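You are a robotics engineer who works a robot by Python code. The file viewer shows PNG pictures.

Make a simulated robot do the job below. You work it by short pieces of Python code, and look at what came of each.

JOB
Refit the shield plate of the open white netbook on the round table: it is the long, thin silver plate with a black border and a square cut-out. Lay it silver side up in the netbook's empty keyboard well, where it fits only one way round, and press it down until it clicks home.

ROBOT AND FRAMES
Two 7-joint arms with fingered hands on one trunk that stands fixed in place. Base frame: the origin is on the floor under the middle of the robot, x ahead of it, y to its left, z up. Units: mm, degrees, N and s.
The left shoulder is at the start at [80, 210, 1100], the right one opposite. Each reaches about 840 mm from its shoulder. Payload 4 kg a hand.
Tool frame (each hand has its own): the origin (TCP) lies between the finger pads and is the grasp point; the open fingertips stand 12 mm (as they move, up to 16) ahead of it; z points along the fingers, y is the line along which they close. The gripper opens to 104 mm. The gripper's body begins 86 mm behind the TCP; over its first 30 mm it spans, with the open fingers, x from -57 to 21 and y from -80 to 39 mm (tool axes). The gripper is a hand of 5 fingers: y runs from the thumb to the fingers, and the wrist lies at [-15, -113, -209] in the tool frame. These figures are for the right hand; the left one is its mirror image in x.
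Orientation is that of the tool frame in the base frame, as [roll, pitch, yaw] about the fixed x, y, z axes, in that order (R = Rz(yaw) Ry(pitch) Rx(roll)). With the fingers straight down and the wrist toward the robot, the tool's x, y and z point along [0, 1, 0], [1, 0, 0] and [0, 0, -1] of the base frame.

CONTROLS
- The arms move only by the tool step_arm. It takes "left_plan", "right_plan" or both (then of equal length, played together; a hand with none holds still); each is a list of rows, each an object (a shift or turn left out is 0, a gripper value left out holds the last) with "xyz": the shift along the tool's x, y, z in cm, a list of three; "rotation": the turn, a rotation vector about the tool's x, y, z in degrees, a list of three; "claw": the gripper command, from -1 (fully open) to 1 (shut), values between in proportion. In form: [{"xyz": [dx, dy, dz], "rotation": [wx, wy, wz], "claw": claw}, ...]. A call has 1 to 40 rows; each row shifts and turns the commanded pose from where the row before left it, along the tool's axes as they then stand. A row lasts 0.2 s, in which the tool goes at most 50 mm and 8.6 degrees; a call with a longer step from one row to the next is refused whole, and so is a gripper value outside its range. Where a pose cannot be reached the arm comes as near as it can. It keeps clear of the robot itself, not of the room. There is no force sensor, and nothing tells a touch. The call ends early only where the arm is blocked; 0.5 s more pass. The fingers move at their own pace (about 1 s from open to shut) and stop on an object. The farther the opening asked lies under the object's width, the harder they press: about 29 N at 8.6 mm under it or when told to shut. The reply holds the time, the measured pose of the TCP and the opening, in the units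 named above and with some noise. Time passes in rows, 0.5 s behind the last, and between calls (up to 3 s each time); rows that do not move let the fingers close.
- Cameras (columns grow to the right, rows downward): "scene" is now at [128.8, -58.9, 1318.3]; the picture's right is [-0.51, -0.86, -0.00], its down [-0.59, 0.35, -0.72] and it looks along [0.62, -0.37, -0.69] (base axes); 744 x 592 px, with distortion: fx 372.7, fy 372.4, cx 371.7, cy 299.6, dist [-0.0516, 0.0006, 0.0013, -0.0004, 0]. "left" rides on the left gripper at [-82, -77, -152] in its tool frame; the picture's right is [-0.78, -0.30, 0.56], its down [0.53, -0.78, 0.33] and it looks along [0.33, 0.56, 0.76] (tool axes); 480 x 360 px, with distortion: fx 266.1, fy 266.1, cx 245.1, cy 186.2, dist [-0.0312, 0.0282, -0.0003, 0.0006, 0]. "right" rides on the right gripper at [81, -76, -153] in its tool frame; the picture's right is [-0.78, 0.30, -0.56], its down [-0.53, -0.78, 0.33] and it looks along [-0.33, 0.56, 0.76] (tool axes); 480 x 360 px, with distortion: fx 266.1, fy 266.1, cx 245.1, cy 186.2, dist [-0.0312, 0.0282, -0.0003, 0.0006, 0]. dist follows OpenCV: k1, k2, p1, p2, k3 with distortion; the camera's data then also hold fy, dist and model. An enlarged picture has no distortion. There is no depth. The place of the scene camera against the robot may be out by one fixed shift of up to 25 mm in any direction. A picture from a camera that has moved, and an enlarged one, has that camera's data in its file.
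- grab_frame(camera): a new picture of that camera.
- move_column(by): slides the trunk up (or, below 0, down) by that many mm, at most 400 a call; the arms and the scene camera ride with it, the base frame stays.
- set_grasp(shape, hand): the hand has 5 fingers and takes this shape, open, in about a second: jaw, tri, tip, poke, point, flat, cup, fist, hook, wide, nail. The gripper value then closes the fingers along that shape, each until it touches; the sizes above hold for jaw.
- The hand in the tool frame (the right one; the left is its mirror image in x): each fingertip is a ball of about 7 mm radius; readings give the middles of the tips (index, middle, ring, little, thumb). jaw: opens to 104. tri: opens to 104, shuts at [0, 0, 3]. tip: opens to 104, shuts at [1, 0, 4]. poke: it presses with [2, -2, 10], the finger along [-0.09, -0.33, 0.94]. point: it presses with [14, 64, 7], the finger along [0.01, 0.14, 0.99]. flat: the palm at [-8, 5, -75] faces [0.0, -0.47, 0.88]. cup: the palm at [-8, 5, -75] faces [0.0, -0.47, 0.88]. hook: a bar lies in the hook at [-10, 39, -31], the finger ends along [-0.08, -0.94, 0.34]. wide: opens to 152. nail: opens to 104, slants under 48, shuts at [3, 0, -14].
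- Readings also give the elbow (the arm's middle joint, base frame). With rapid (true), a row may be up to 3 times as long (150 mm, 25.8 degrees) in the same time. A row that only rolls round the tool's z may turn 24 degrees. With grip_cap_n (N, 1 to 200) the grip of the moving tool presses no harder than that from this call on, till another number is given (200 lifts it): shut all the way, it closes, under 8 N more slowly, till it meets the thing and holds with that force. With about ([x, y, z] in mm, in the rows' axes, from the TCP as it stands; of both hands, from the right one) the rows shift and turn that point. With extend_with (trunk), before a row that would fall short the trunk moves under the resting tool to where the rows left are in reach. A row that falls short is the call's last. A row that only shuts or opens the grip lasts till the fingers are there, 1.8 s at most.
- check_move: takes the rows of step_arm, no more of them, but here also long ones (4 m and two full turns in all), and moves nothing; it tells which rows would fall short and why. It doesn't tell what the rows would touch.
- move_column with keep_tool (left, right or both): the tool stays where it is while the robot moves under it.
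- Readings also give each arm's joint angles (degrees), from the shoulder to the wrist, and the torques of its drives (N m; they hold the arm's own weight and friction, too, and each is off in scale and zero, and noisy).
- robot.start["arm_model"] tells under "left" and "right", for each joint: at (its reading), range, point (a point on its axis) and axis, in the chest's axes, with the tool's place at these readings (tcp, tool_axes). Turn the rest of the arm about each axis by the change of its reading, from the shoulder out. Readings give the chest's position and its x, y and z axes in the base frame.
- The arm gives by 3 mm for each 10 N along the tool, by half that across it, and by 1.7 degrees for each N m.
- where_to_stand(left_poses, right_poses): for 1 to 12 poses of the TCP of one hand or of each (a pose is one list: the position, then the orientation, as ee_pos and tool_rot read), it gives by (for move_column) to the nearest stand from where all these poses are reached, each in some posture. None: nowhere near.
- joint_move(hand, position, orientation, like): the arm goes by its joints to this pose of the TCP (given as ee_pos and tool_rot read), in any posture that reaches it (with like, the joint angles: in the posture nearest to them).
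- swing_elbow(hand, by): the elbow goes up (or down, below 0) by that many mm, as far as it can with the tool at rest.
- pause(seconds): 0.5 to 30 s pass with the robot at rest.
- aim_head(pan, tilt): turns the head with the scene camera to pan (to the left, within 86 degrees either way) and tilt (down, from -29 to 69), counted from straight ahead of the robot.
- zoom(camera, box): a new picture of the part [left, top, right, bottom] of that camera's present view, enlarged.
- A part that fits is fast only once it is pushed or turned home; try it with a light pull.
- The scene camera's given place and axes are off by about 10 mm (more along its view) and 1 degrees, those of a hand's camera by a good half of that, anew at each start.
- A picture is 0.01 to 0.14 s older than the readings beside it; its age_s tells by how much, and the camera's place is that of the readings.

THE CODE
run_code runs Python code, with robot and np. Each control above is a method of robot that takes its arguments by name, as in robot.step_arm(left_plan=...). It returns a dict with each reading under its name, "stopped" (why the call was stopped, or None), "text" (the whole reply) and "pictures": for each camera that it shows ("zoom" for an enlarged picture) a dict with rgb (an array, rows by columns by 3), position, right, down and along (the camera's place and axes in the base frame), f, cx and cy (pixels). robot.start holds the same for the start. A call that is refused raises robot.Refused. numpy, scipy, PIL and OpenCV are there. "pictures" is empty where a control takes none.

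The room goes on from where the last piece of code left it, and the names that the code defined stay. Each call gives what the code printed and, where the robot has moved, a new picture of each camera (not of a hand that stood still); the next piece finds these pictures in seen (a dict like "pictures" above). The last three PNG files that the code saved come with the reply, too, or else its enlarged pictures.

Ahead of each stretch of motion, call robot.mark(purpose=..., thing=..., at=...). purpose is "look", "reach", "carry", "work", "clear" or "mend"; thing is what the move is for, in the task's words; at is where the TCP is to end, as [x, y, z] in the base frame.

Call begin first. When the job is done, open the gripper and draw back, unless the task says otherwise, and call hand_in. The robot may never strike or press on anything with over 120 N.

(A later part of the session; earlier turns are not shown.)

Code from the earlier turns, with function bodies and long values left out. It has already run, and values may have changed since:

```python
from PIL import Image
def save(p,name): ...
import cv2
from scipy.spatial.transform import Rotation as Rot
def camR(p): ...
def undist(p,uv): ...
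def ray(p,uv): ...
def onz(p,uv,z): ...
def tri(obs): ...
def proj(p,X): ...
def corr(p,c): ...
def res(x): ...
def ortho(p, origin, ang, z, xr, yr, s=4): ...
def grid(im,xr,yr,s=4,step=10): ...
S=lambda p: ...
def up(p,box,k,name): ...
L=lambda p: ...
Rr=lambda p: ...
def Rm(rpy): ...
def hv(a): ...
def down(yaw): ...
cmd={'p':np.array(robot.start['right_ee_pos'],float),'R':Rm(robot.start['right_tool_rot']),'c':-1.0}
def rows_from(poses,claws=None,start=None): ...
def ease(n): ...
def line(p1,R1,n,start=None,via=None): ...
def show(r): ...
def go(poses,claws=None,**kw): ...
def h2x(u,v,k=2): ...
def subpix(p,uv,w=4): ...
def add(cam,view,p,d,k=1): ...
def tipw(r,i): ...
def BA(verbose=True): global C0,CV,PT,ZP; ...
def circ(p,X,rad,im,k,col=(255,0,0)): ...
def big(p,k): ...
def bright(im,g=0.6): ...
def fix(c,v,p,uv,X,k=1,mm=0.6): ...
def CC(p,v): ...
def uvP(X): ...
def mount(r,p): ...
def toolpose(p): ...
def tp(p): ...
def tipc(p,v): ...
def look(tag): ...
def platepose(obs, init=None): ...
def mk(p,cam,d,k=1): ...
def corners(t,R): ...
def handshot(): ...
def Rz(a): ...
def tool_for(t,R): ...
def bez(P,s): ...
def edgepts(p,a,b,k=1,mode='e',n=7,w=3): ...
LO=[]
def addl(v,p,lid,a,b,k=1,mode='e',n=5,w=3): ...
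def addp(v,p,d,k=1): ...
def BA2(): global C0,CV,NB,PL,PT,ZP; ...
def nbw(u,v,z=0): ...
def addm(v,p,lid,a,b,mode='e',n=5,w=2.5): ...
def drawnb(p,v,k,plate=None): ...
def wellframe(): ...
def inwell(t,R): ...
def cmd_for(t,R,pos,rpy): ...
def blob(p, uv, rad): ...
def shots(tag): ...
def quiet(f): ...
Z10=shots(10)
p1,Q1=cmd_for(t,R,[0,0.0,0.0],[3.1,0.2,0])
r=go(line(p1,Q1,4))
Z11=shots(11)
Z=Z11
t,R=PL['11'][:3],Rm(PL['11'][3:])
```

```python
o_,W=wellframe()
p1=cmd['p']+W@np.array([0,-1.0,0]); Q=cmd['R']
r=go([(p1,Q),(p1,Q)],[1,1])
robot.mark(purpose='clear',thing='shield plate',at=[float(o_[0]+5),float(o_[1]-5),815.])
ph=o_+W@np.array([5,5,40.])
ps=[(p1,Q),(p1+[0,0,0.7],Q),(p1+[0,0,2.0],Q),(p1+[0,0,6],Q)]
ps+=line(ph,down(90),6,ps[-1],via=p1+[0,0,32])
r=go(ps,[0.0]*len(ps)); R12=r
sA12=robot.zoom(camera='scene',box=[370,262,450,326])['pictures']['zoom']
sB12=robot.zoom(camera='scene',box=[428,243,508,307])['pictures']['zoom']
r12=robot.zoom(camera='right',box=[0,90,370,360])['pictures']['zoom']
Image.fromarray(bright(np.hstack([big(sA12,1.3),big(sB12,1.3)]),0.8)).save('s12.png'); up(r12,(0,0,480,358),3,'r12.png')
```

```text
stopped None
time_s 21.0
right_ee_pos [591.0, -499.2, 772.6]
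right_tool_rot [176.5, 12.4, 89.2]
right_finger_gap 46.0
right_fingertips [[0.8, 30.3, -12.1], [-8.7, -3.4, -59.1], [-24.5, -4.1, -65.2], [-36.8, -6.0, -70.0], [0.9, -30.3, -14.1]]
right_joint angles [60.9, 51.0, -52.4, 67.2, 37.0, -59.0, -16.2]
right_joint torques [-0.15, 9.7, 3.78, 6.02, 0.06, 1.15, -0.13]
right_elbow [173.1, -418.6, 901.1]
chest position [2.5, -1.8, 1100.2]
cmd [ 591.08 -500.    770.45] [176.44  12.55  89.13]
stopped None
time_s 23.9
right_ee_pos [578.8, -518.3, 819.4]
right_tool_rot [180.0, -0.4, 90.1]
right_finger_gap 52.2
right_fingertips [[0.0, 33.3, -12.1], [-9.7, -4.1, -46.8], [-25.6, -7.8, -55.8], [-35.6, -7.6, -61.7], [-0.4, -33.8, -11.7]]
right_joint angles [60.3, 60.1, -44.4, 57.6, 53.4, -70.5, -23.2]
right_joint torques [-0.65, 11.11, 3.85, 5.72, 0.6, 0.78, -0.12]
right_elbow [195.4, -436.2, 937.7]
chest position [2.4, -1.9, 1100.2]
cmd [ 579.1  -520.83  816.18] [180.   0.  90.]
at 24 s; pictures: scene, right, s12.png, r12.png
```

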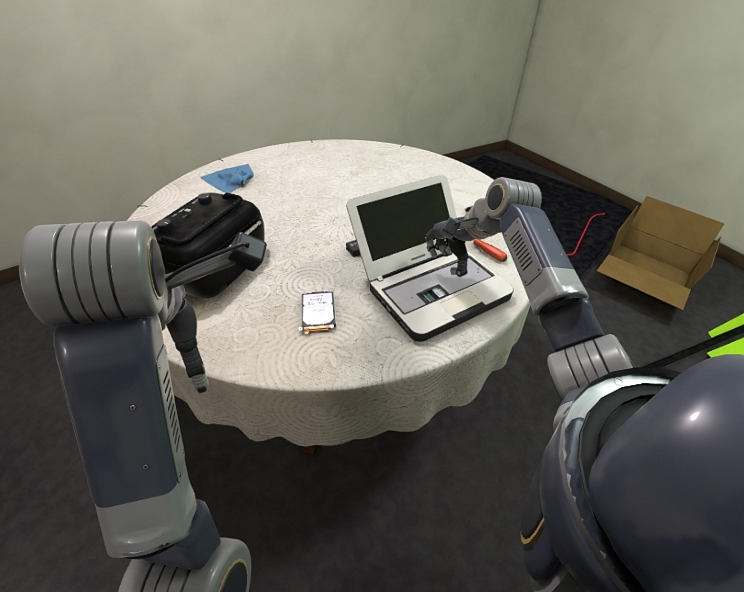

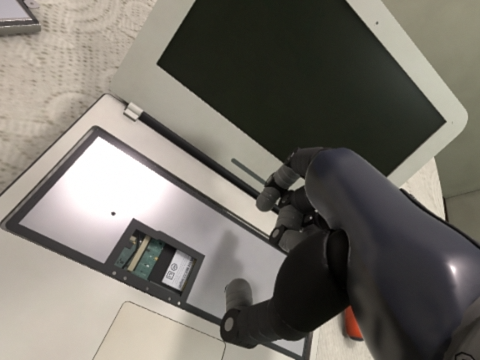

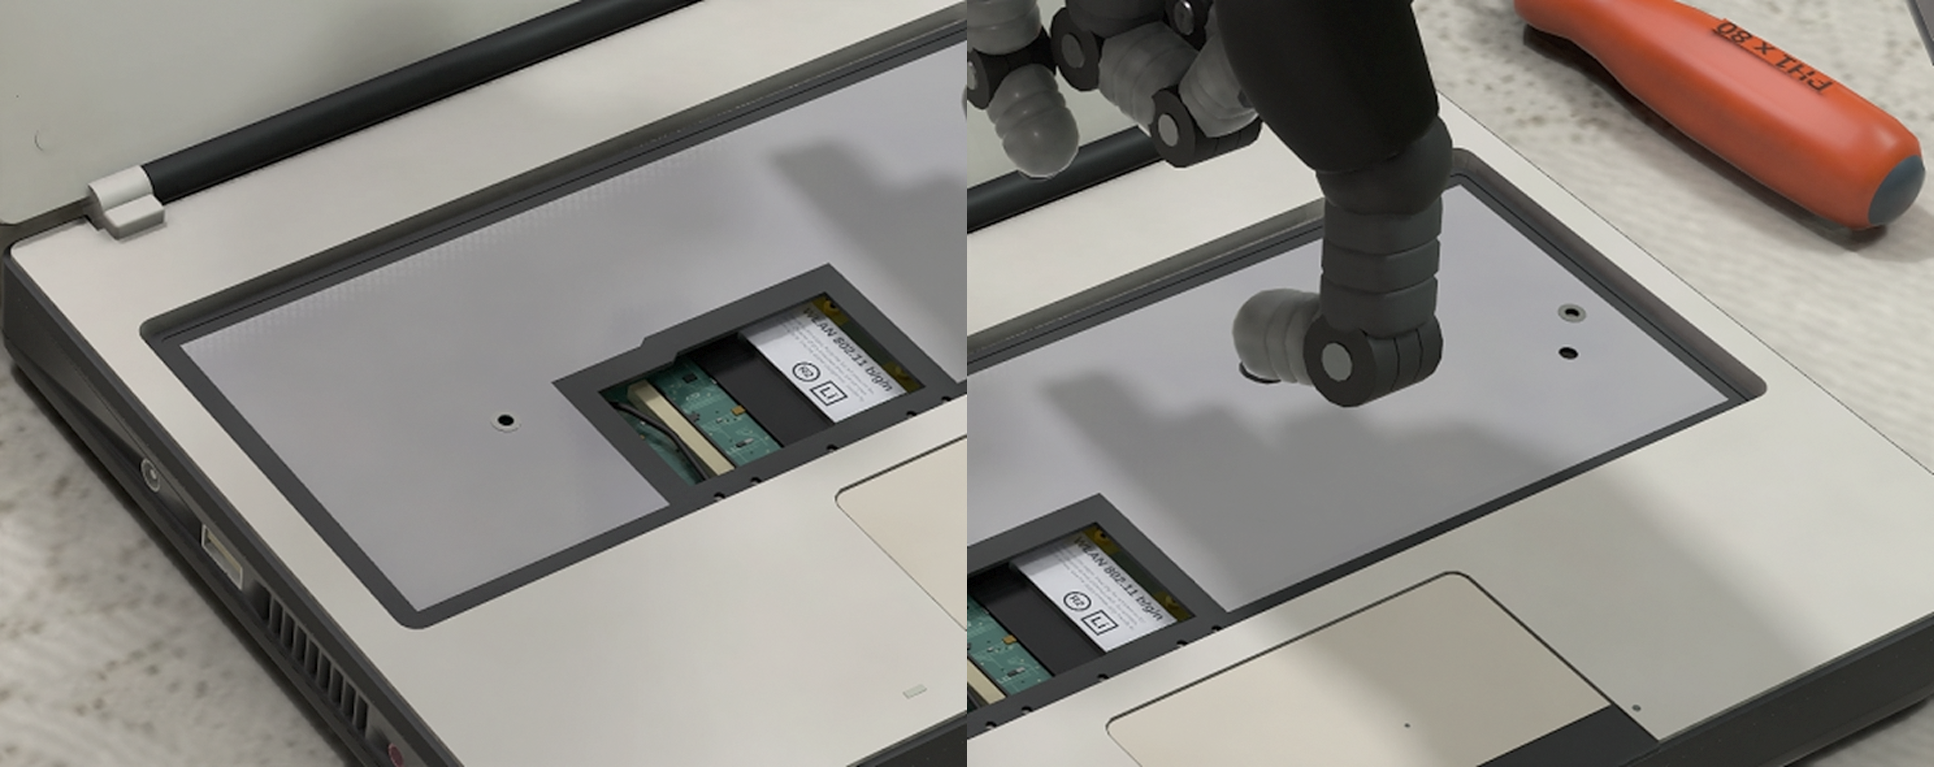

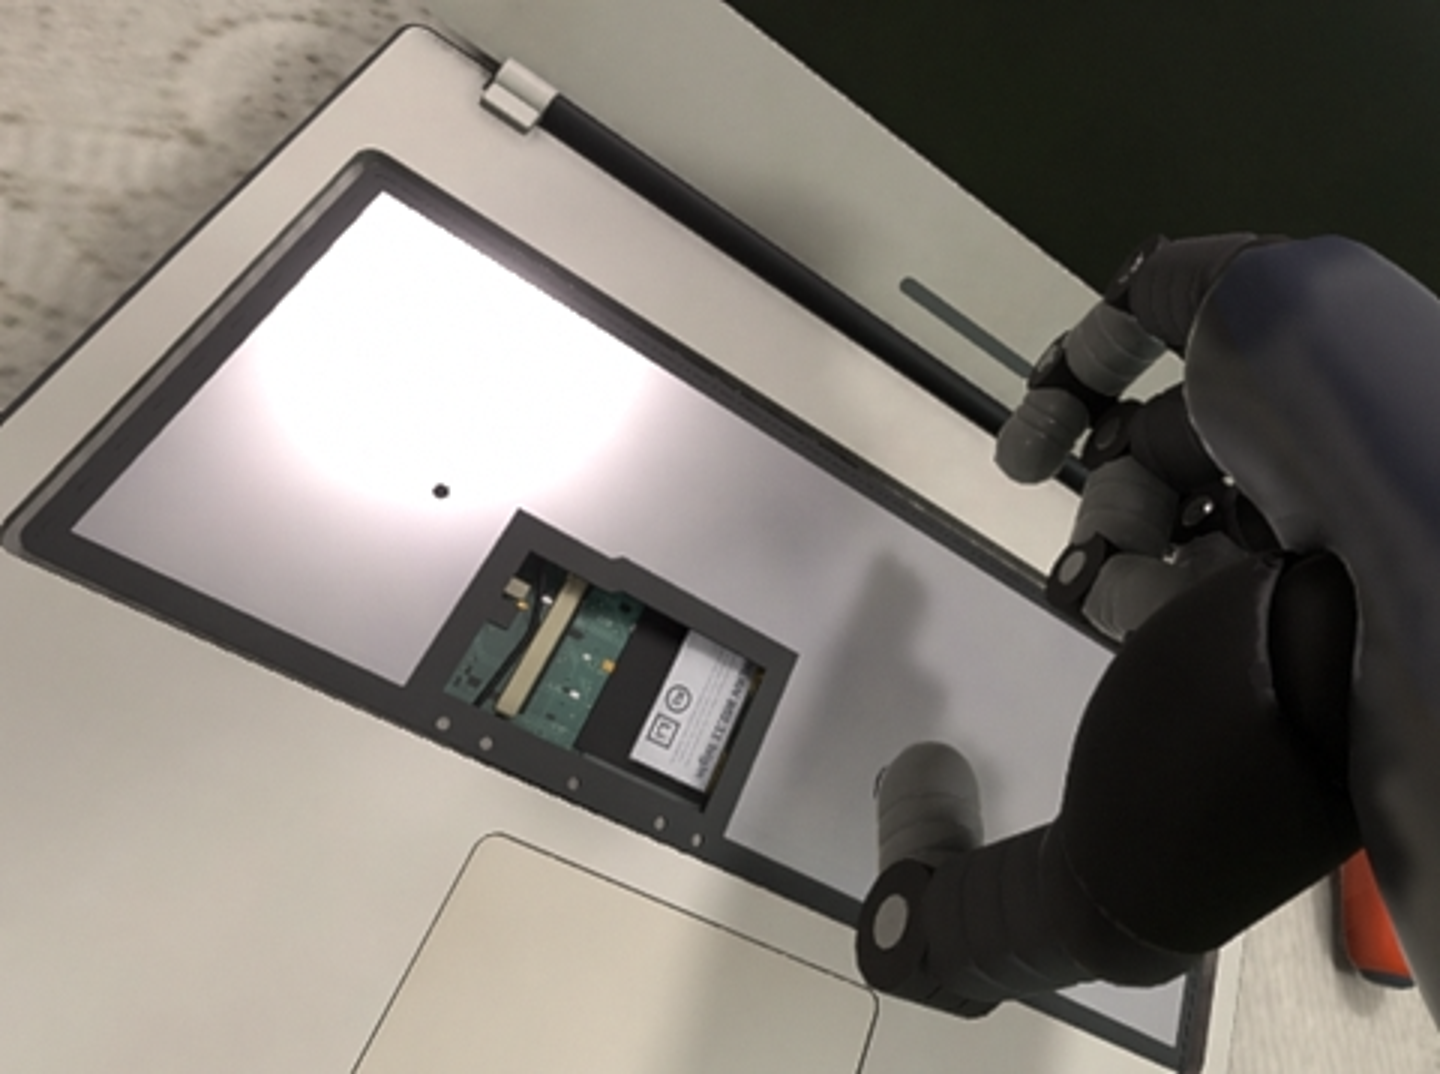

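```python
addp('s12',sA12,dict(p3=(180,344),p4=(419,611),p0=(505,420),p5=(551,381),p6=(830,263)),1.3)
addp('s12',sB12,dict(p8=(491,185),p9=(762,399),p7=(604,312),p6=(133,492)),1.3)
addp('r12',r12,dict(p3=(384,190),p4=(72,530),p0=(440,491),p5=(520,508),p6=(798,655),p1=(442,723),p2=(696,840),p9=(1176,1048)),3)
addm('r12',r12,'uE',-20,50,w=3); addm('r12',r12,'vT',-35,35,'d',w=3); addm('r12',r12,'uT',-85,-58,'d',w=3)
addm('s12',sA12,'uE',-60,50,w=3); addm('s12',sA12,'vF',-118,-10); addm('s12',sA12,'vB',-118,10); addm('s12',sB12,'uR',-38,38); addm('s12',sB12,'vF',0,118)
add('r','r12',r12,dict(wd=(678,699)),3); add('s','s12',sA12,dict(wd=(806,373)),1.3); add('s','s12',sB12,dict(w4=(669,707),wd=(110,601)),1.3)
quiet(BA2); print(NB,CV['r12'],CV['s12'])
t,R=PL['12'][:3],Rm(PL['12'][3:]); print(inwell(t,R)); print(PT['w0'][2]-NB[0],PT['w2'][2]-NB[0])
def ref():
    return [robot.zoom(camera='scene',box=b)['pictures']['zoom'] for b in([374,280,414,312],[462,252,502,284])]
refA=ref()
Image.fromarray(bright(np.hstack([big(p,1.2) for p in refA]),0.8)).save('refA.png')
```

```text
r12 uE 3
[ 776.69    0.06    0.18  -90.05 -127.2   127.42  -43.84   46.75 -136.09  -43.84  -52.35] [ 0.55  0.6   0.04 -0.03  0.03 -0.01] [ 0.01  0.02 -0.03 -0.    0.    0.01]
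(array([ 0.22, -0.42, -3.35]), array([-0.11,  0.06, -0.44]), array([[-125.14,   44.54,   -3.3 ],
       [-125.81,  -43.46,   -3.14],
       [ 125.58,  -45.38,   -3.41],
       [ 126.25,   42.61,   -3.57]]))
-4.7209204270274086 -3.556534604727517
at 24 s; pictures: refA.png
```

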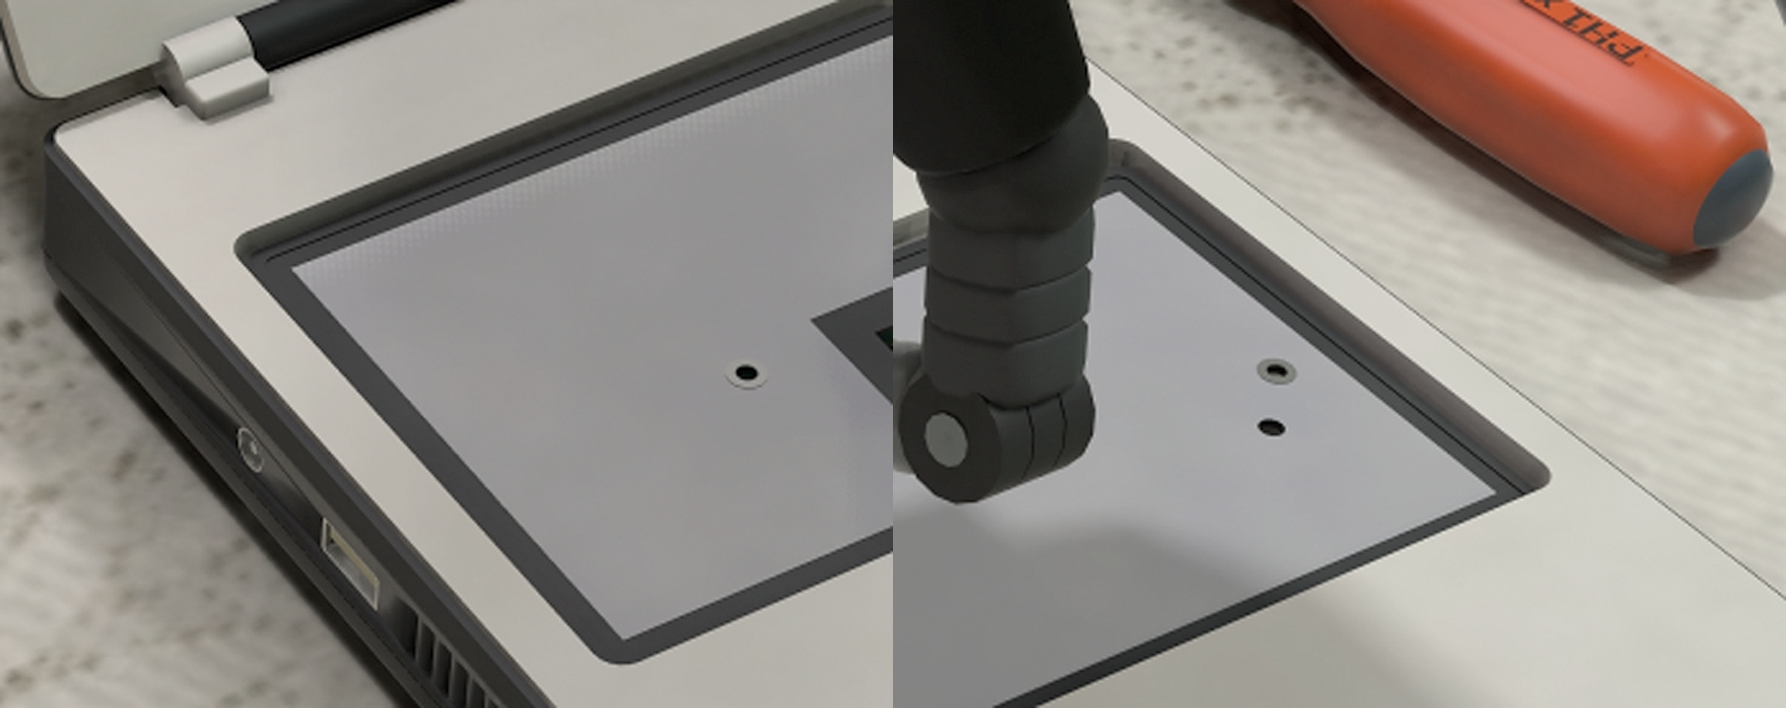

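```python
o_,W=wellframe()
pp=o_+W@np.array([4,3,-3.35])-down(90)@np.array([2,-2,10.]); print(pp)
robot.mark(purpose='work',thing='shield plate',at=[float(pp[0]),float(pp[1]),float(pp[2]-6)])
r=robot.set_grasp(shape='poke',hand='right'); show(r)
ps=line(pp+[0,0,2],down(90),4); ps+=[(pp+[0,0,dz],down(90)) for dz in(0,-2,-4,-6,-6)]
r=go(ps); R13=r
refB=ref(); print(tp(robot.grab_frame(camera='right')['pictures']['right']))
Image.fromarray(bright(np.hstack([big(p,1.2) for p in refB]),0.8)).save('refB.png')
s13=robot.zoom(camera='scene',box=[385,235,505,331])['pictures']['zoom']; up(s13,(0,0,744,590),2,'s13.png')
```

```text
[ 578.95 -521.31  783.34]
stopped None
time_s 25.5
right_ee_pos [579.0, -518.1, 819.7]
right_tool_rot [180.0, -0.4, 90.1]
right_finger_gap 0.0
right_fingertips [[1.9, 4.3, 3.8], [-9.9, -3.5, -46.1], [-25.4, -7.1, -53.3], [-38.3, -8.5, -57.1], [11.8, 0.3, -38.6]]
right_joint angles [60.3, 60.0, -44.4, 57.7, 53.3, -70.5, -23.1]
right_joint torques [-0.28, 11.07, 3.62, 5.77, 0.39, 0.76, -0.1]
right_elbow [195.4, -436.2, 937.7]
chest position [2.3, -1.9, 1100.2]
stopped None
time_s 27.8
right_ee_pos [580.9, -520.0, 785.3]
right_tool_rot [179.4, -0.3, 90.1]
right_finger_gap 0.0
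right_fingertips [[3.0, -1.6, 3.0], [-9.3, -2.0, -47.5], [-25.3, -7.0, -55.7], [-37.1, -8.5, -61.7], [5.8, -3.7, -41.4]]
right_joint angles [60.2, 57.6, -46.0, 55.1, 53.7, -65.6, -25.5]
right_joint torques [0.64, 7.57, 1.8, 2.97, -0.55, -0.51, -0.17]
right_elbow [189.8, -431.0, 929.5]
chest position [2.8, -1.1, 1099.1]
cmd [ 578.95 -521.31  777.34] [180.   0.  90.]
(array([ 579.33, -519.9 ,  784.35]), array([179.45,  -0.13,  89.96]))
at 28 s; pictures: scene, right, refB.png, s13.png
```

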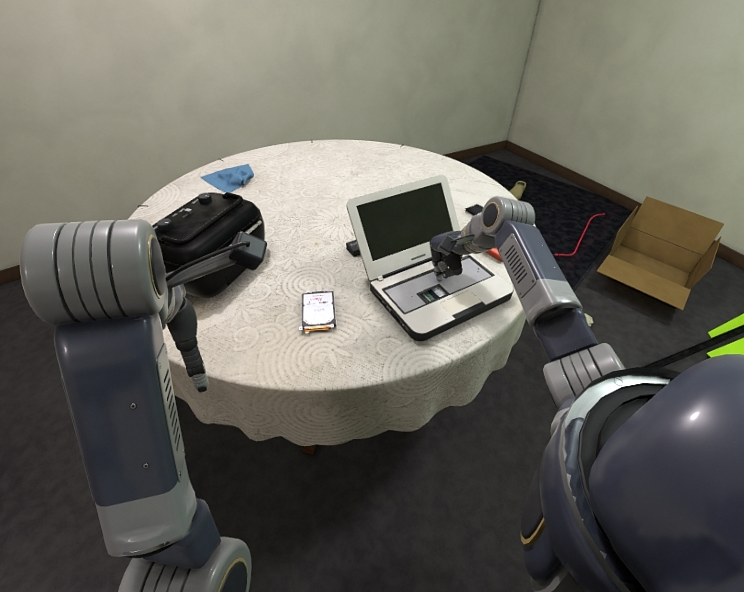

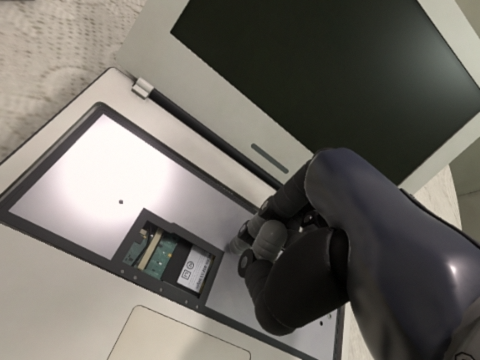

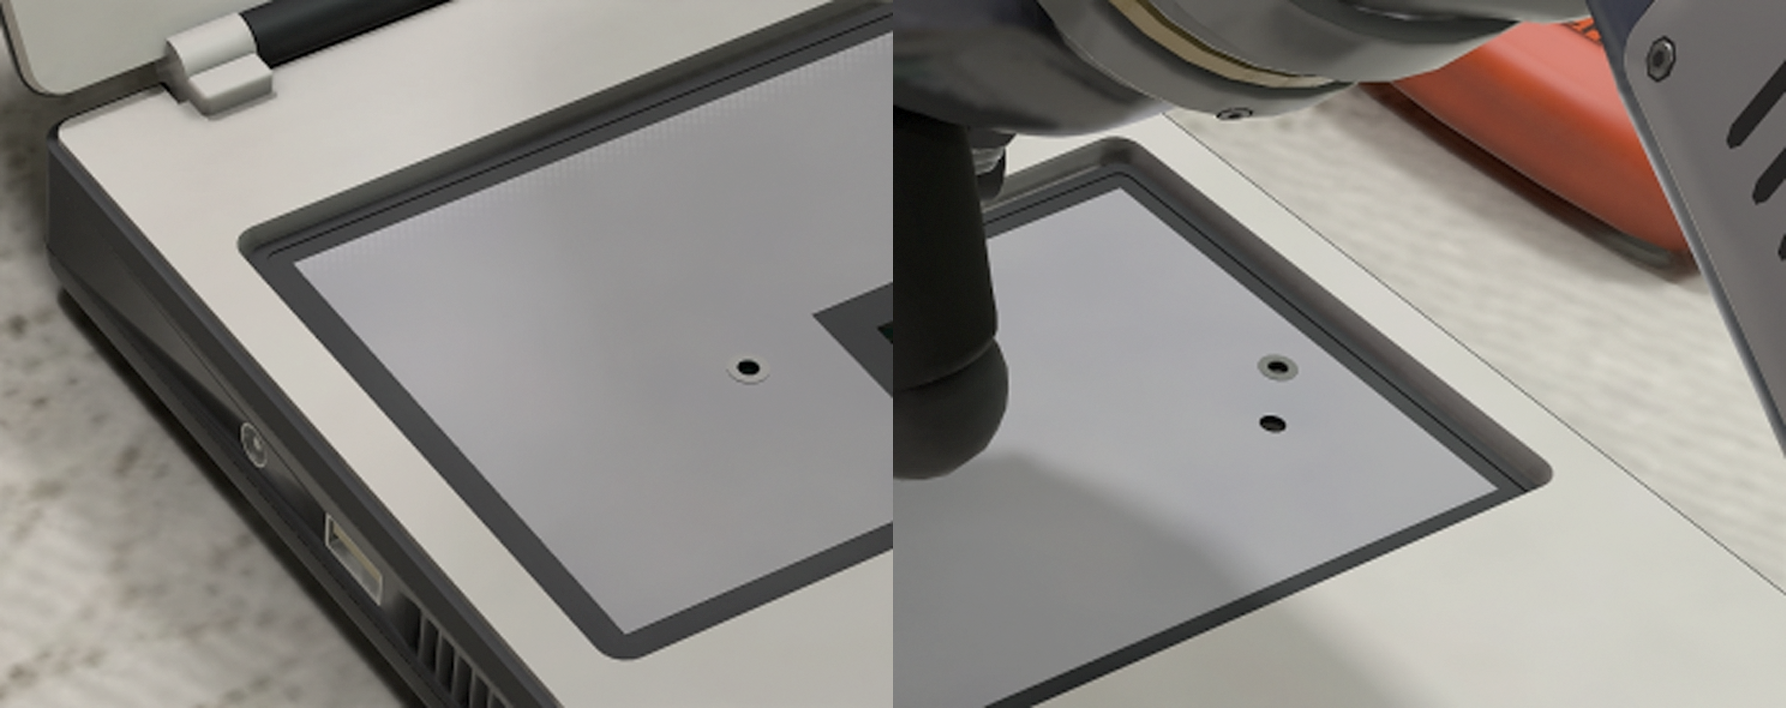

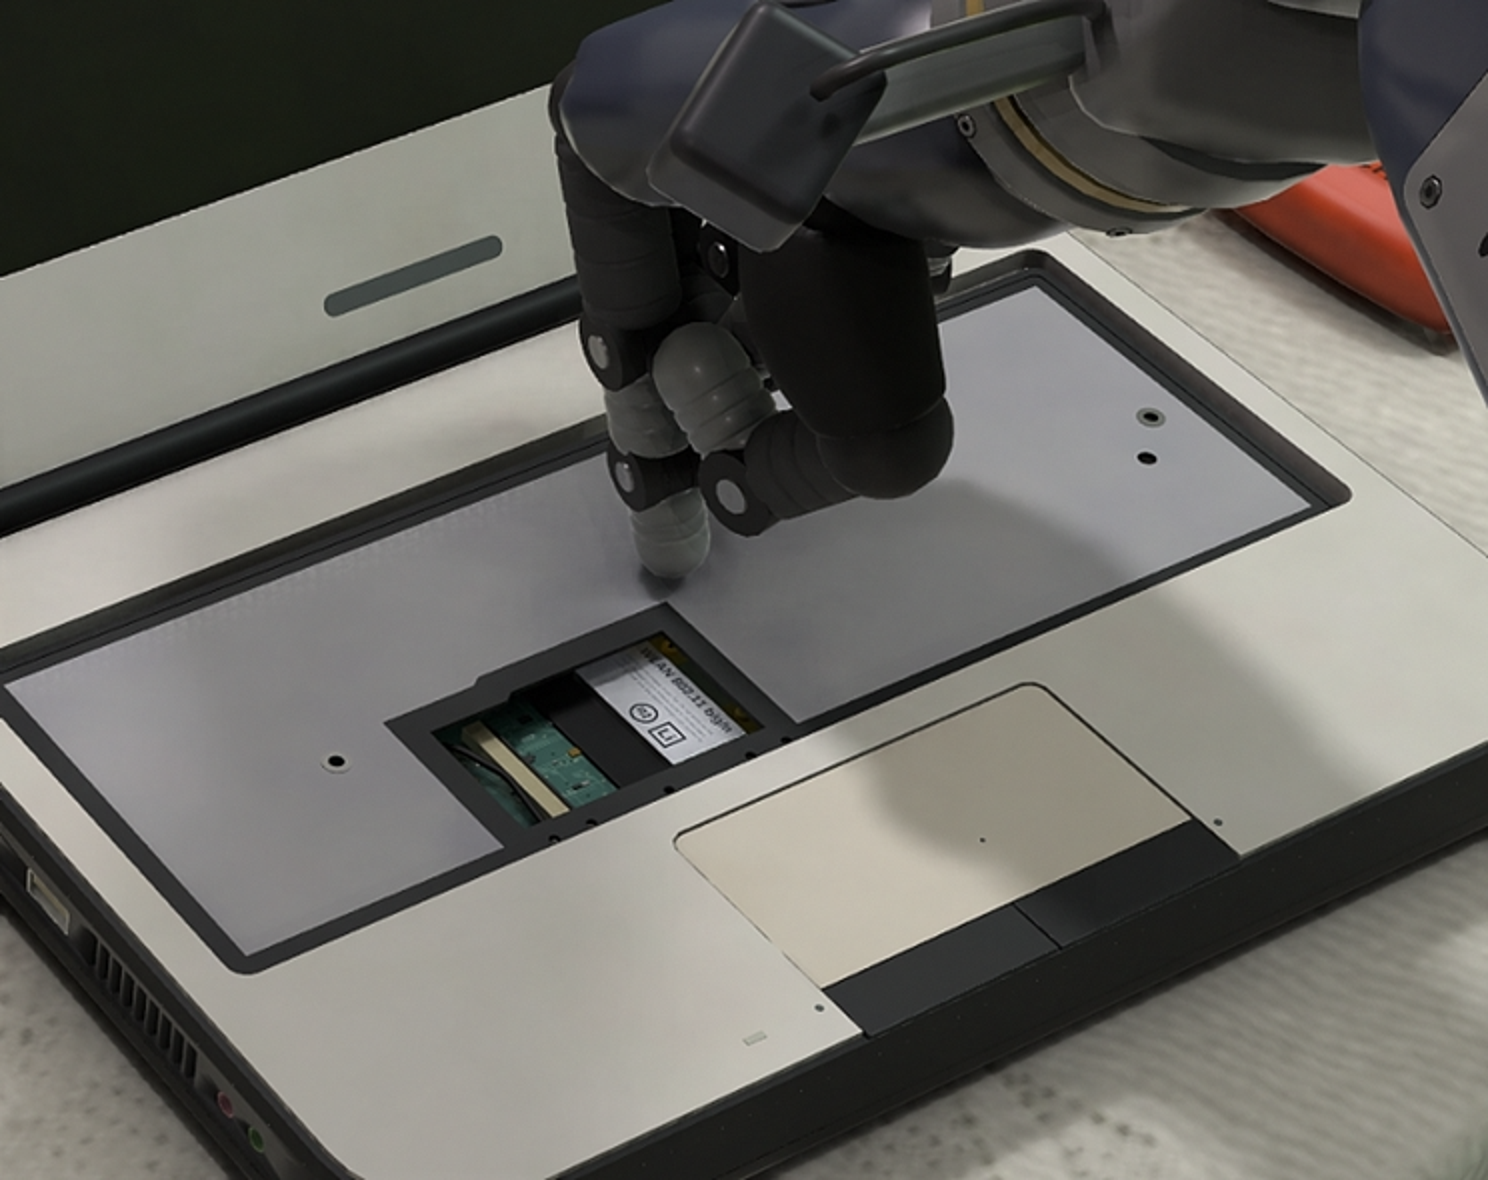

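```python
AM=robot.start['arm_model']['right']
def jac(q,tip=[3,-1.6,10]):
    P=[np.array(p,float) for p in AM['point']];A=[np.array(a,float) for a in AM['axis']]; T=np.array(AM['tcp'],float); TA=np.array(AM['tool_axes'],float).T
    for i in range(7):
        Q=Rot.from_rotvec(A[i]/np.linalg.norm(A[i])*np.radians(q[i]-AM['at'][i])).as_matrix()
        for j in range(i+1,7): P[j]=P[i]+Q@(P[j]-P[i]); A[j]=Q@A[j]
        T=P[i]+Q@(T-P[i]); TA=Q@TA
    X=T+TA@np.array(tip)
    return np.array([np.cross(A[i],X-P[i]) for i in range(7)])/1000,T
tau0=(np.array(R12['right_joint torques'])+np.array([-0.28,11.07,3.62,5.77,0.39,0.76,-0.1]))/2
def force(r):
    J,T=jac(r['right_joint angles']); d=np.array(r['right_joint torques'])-tau0; w=1/np.array([.5,.6,.4,.5,.2,.15,.08])
    F=np.linalg.lstsq(-J*w[:,None],d*w,rcond=None)[0]; print('F on hand',F,'res',d+J@F,'Jz',J[:,2]); return F
force(R13)
def rel(A,B,boxes):
    out=[]
    for k,(x0,y0,x1,y1) in boxes:
        a=cv2.cvtColor(np.ascontiguousarray(A[k]['rgb']).astype(np.uint8),cv2.COLOR_RGB2GRAY).astype(np.float32);b=cv2.cvtColor(np.ascontiguousarray(B[k]['rgb']).astype(np.uint8),cv2.COLOR_RGB2GRAY).astype(np.float32)
        m=cv2.matchTemplate(b[y0-20:y1+20,x0-20:x1+20],a[y0:y1,x0:x1],cv2.TM_CCOEFF_NORMED); j,i=np.unravel_index(m.argmax(),m.shape)
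        f=lambda l,c,r:0.5*(l-r)/(l-2*c+r)
        out.append(np.array([i-20+f(*m[j,i-1:i+2]),j-20+f(*m[j-1:j+2,i])]))
    return np.array(out)
BX=[(0,(135,25,230,105)),(0,(262,425,322,510)),(0,(236,212,262,236)),(0,(598,292,646,330)),(0,(505,515,535,538)),(1,(530,385,560,404)),(1,(298,294,342,370)),(1,(480,398,507,417))]
print('hinge,usb,p3,p0,p4,wellRF,holes,p9');print(rel(refA,refB,BX))
```

```text
F on hand [3.26 0.74 6.96] res [-0.26  0.37 -0.16 -0.06 -0.19 -0.02  0.09] Jz [0.   0.51 0.24 0.3  0.06 0.1  0.01]
hinge,usb,p3,p0,p4,wellRF,holes,p9
[[ 2.73 -3.04]
 [ 3.01 -3.46]
 [ 1.72 -4.17]
 [ 1.54 -4.26]
 [ 1.55 -4.67]
 [ 1.8  -2.06]
 [ 1.01 -3.03]
 [ 1.08 -3.18]]
at 28 s; pictures: none, as the robot has not moved
```

```python
p0=cmd['p'].copy()
r=go([(p0+[-0.2*k,0,-2*k],down(90)) for k in(1,2,3,4)]); R14=r; force(r)
refC=ref(); print(tp(robot.grab_frame(camera='right')['pictures']['right'])); print(rel(refA,refC,BX))
Image.fromarray(bright(np.hstack([big(p,1.2) for p in refC]),0.8)).save('refC.png')
```

```text
stopped None
time_s 28.8
right_ee_pos [581.3, -520.1, 785.4]
right_tool_rot [178.9, -0.2, 90.0]
right_finger_gap 0.0
right_fingertips [[3.0, -1.6, 3.0], [-9.3, -2.0, -47.5], [-25.3, -7.0, -55.7], [-37.1, -8.5, -61.7], [5.6, -2.5, -40.9]]
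right_joint angles [60.2, 57.3, -45.7, 54.9, 53.8, -64.9, -26.0]
right_joint torques [0.4, 3.6, -0.53, -2.13, -1.74, -1.77, -0.43]
right_elbow [185.9, -429.5, 926.6]
chest position [0.3, 0.3, 1099.3]
cmd [ 578.15 -521.31  769.34] [180.   0.  90.]
F on hand [ 4.16  2.19 18.09] res [-1.51  1.89  0.   -1.38 -0.28 -0.15  0.03] Jz [0.   0.52 0.24 0.3  0.06 0.1  0.01]
(array([ 579.86, -520.06,  784.02]), array([178.83,  -0.04,  90.09]))
[[ 3.79 -1.14]
 [ 3.68 -2.67]
 [ 2.38 -2.76]
 [ 1.54 -3.16]
 [ 1.8  -4.59]
 [-1.31  0.44]
 [-1.35 -0.1 ]
 [-2.1  -0.63]]
at 29 s; pictures: scene, refC.png
```

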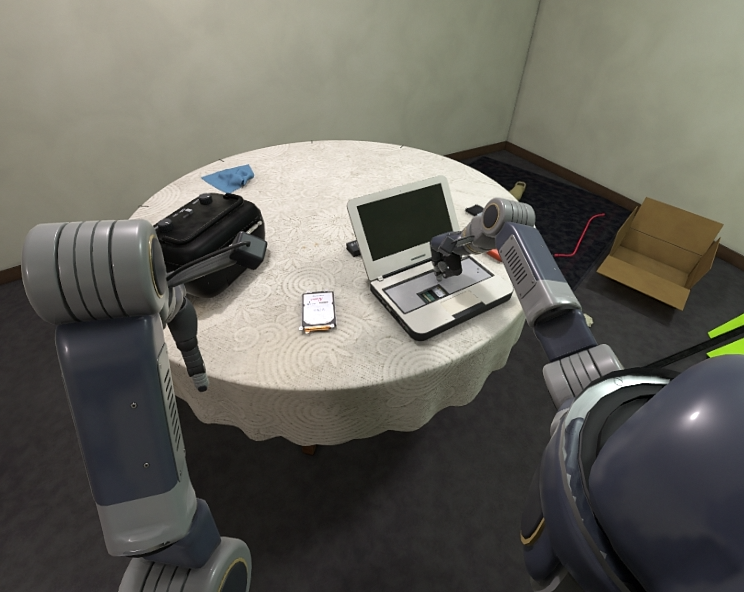

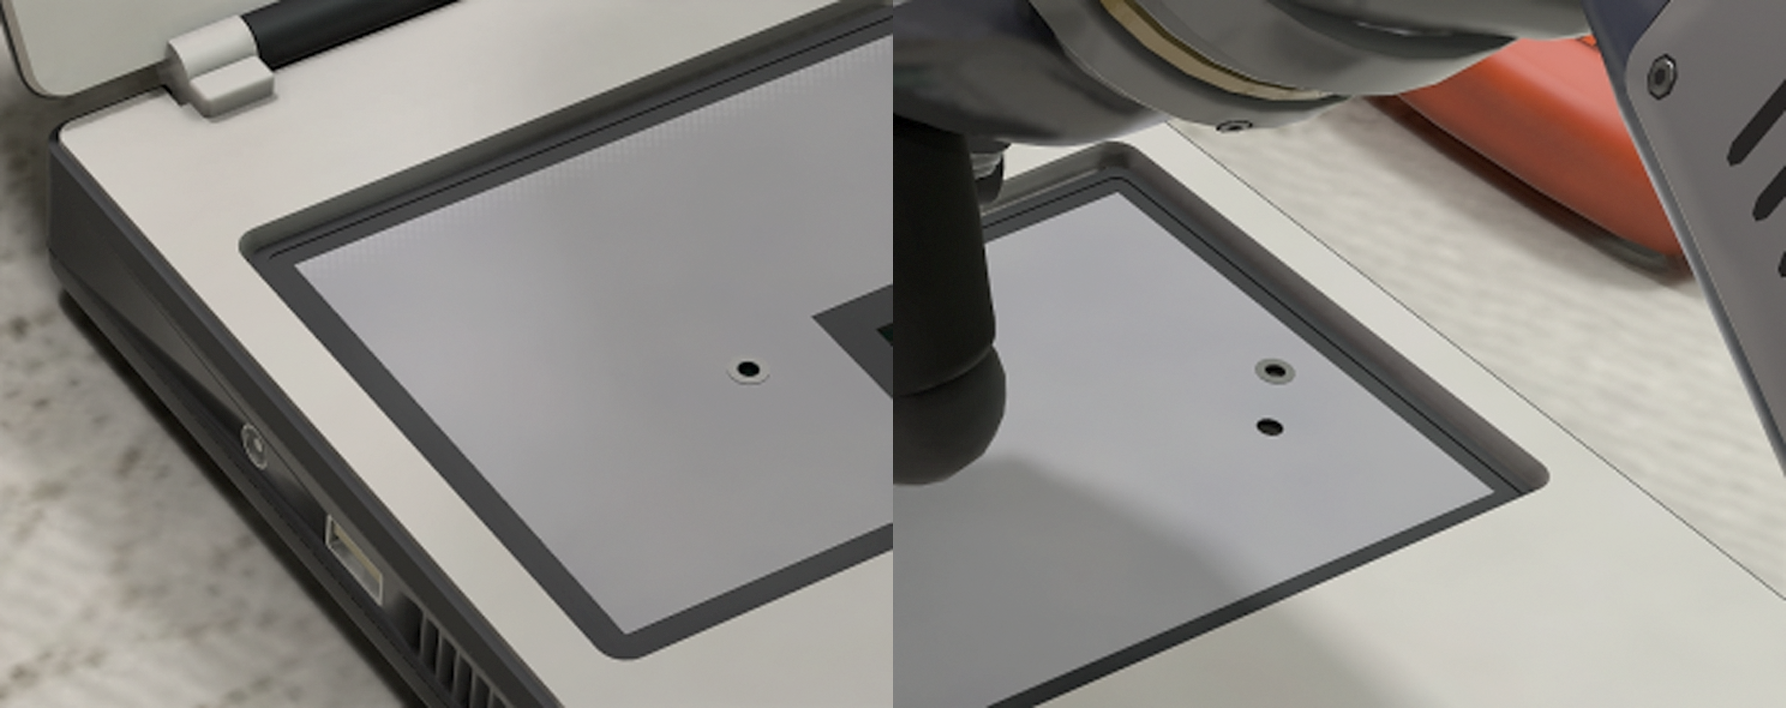

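```python
p1=np.array([579.0,-521.3,778.8])
ps=line(p1,down(90),3)+[(p1+[0,-dy,0],down(90)) for dy in(1.5,3.5,5.5)]
r=go(ps); R15=r; force(r)
refD=ref(); print(tp(robot.grab_frame(camera='right')['pictures']['right'])); print(rel(refA,refD,BX))
Image.fromarray(bright(np.hstack([big(p,1.2) for p in refD]),0.8)).save('refD.png')
s15=robot.zoom(camera='scene',box=[385,235,505,331])['pictures']['zoom']; up(s15,(0,0,744,590),2,'s15.png')
```

```text
stopped None
time_s 30.4
right_ee_pos [579.1, -523.5, 786.0]
right_tool_rot [179.4, -0.5, 90.3]
right_finger_gap 0.0
right_fingertips [[1.5, 0.3, 3.0], [-9.3, -2.0, -47.5], [-25.3, -7.0, -55.7], [-37.1, -8.5, -61.7], [5.6, -2.5, -40.9]]
right_joint angles [60.0, 57.9, -45.4, 53.9, 54.2, -65.8, -26.5]
right_joint torques [2.08, 8.48, 2.34, 1.32, -1.75, 0.59, -0.46]
right_elbow [192.2, -431.2, 928.5]
chest position [0.9, 0.9, 1099.8]
cmd [ 579.  -526.8  778.8] [180.   0.  90.]
F on hand [-0.5   6.73  9.99] res [-0.64  0.6   0.05 -0.37 -0.2  -0.06  0.04] Jz [0.   0.52 0.23 0.3  0.06 0.09 0.01]
(array([ 578.75, -522.08,  782.88]), array([179.49,  -0.5 ,  90.13]))
[[ 5.48 -2.96]
 [ 5.   -4.63]
 [ 4.41 -4.29]
 [ 3.83 -4.35]
 [ 4.01 -5.55]
 [ 2.39 -1.17]
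 [ 1.92 -1.75]
 [ 1.7  -1.9 ]]
at 30 s; pictures: scene, refD.png, s15.png
```

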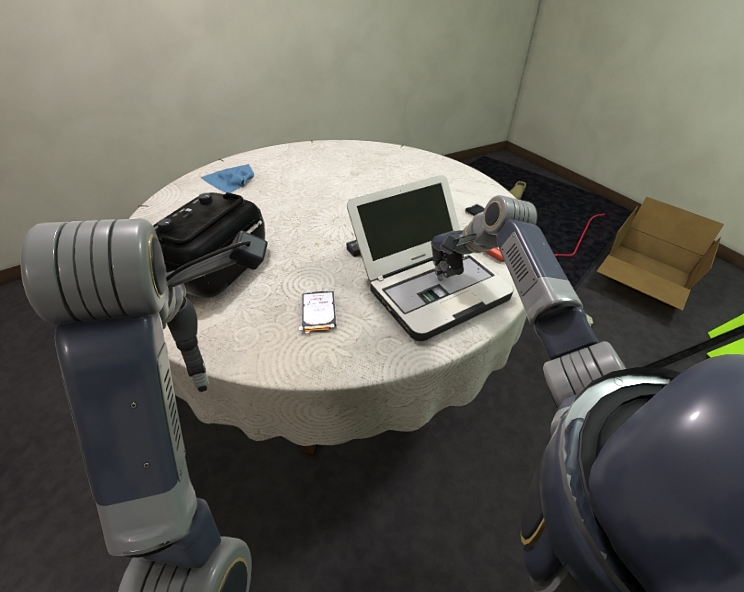

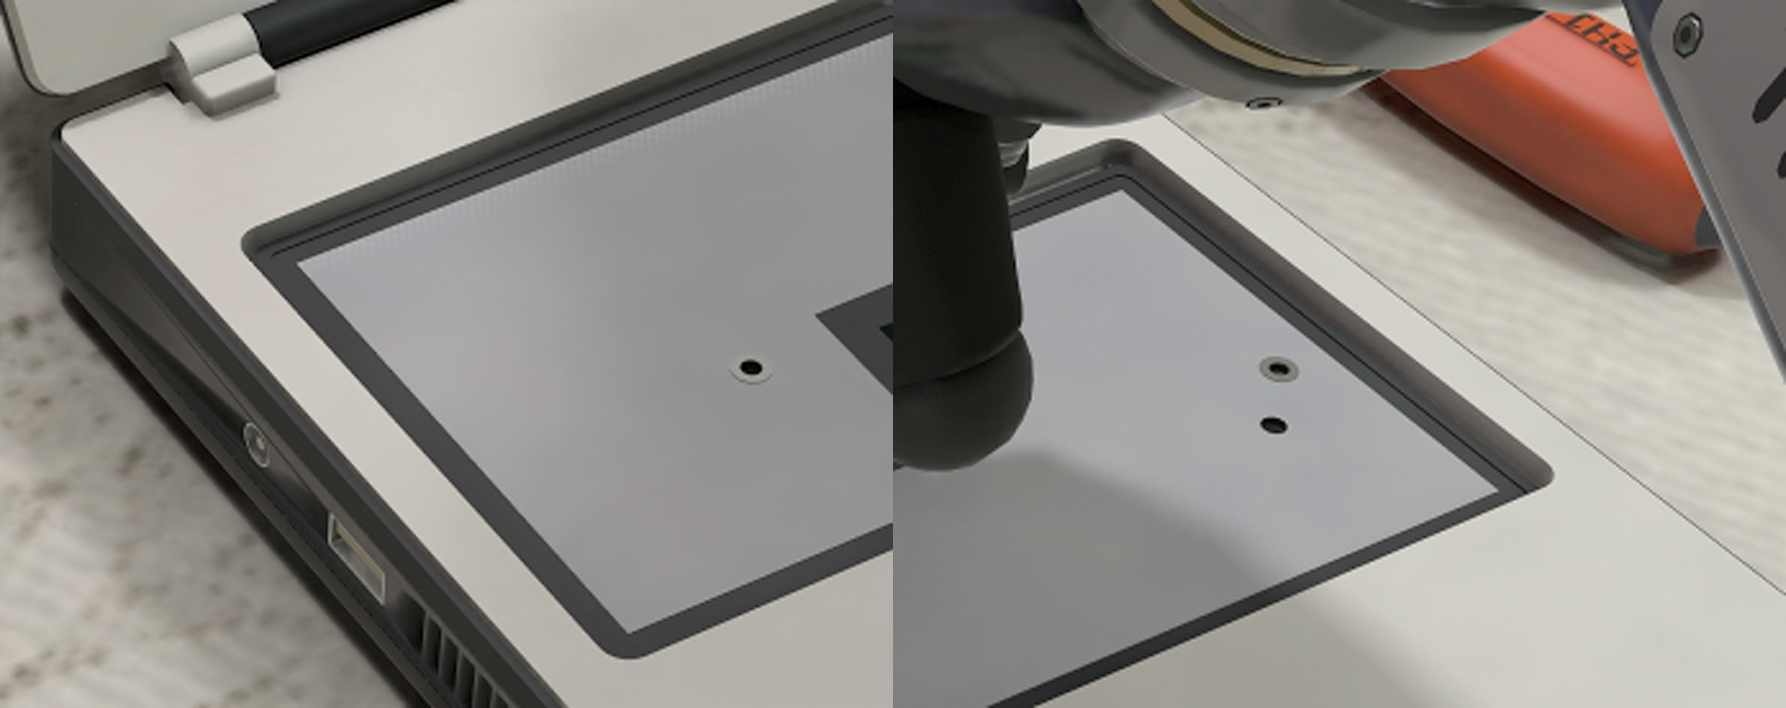

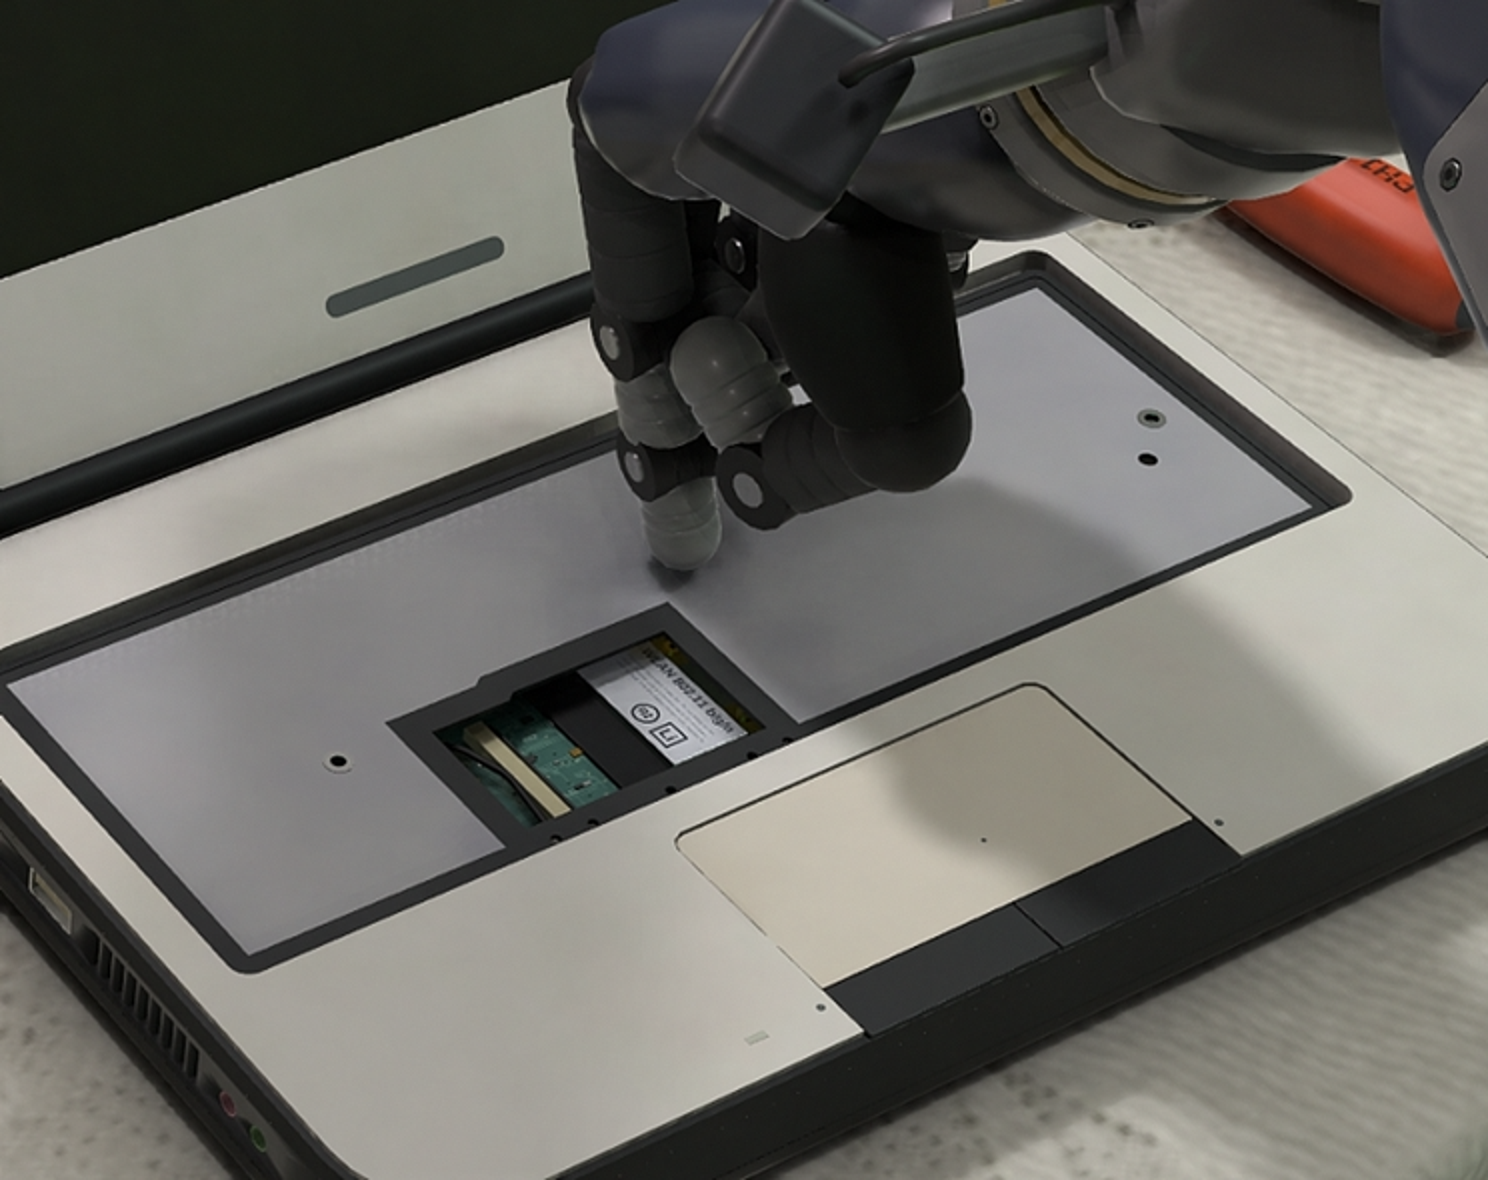

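```python
p1=cmd['p'].copy()
r=go([(p1+[0,-dy,dz],down(90)) for dy,dz in((1.5,1.0),(3.5,1.8),(6,2.3),(9,2.6))]); R16=r; force(r)
refE=ref(); print(tp(robot.grab_frame(camera='right')['pictures']['right'])); print(rel(refA,refE,BX))
s16=robot.zoom(camera='scene',box=[385,235,505,331])['pictures']['zoom']; up(s16,(0,0,744,590),2,'s16.png')
```

```text
stopped None
time_s 31.6
right_ee_pos [578.1, -533.3, 786.0]
right_tool_rot [179.7, -0.5, 90.0]
right_finger_gap 0.0
right_fingertips [[1.8, 2.5, 3.1], [-9.3, -2.0, -47.5], [-25.3, -7.0, -55.7], [-37.1, -8.5, -61.7], [5.6, -2.5, -40.9]]
right_joint angles [59.9, 58.9, -44.8, 52.0, 54.9, -65.8, -28.1]
right_joint torques [1.28, 9.31, 2.47, 3.91, -0.78, 0.45, -0.21]
right_elbow [192.3, -433.7, 930.6]
chest position [1.7, 0.0, 1098.9]
cmd [ 579.  -535.8  781.4] [180.   0.  90.]
F on hand [0.98 3.02 5.07] res [-0.07  0.21 -0.38  0.34 -0.21  0.    0.1 ] Jz [0.   0.53 0.23 0.3  0.07 0.09 0.01]
(array([ 577.71, -532.76,  785.56]), array([179.61,  -0.47,  90.12]))
[[ 1.73 -3.76]
 [ 1.92 -4.02]
 [ 0.48 -4.95]
 [ 0.59 -4.97]
 [ 0.8  -5.47]
 [ 1.04 -2.95]
 [ 0.2  -3.84]
 [ 0.21 -3.97]]
at 32 s; pictures: scene, right, s16.png
```

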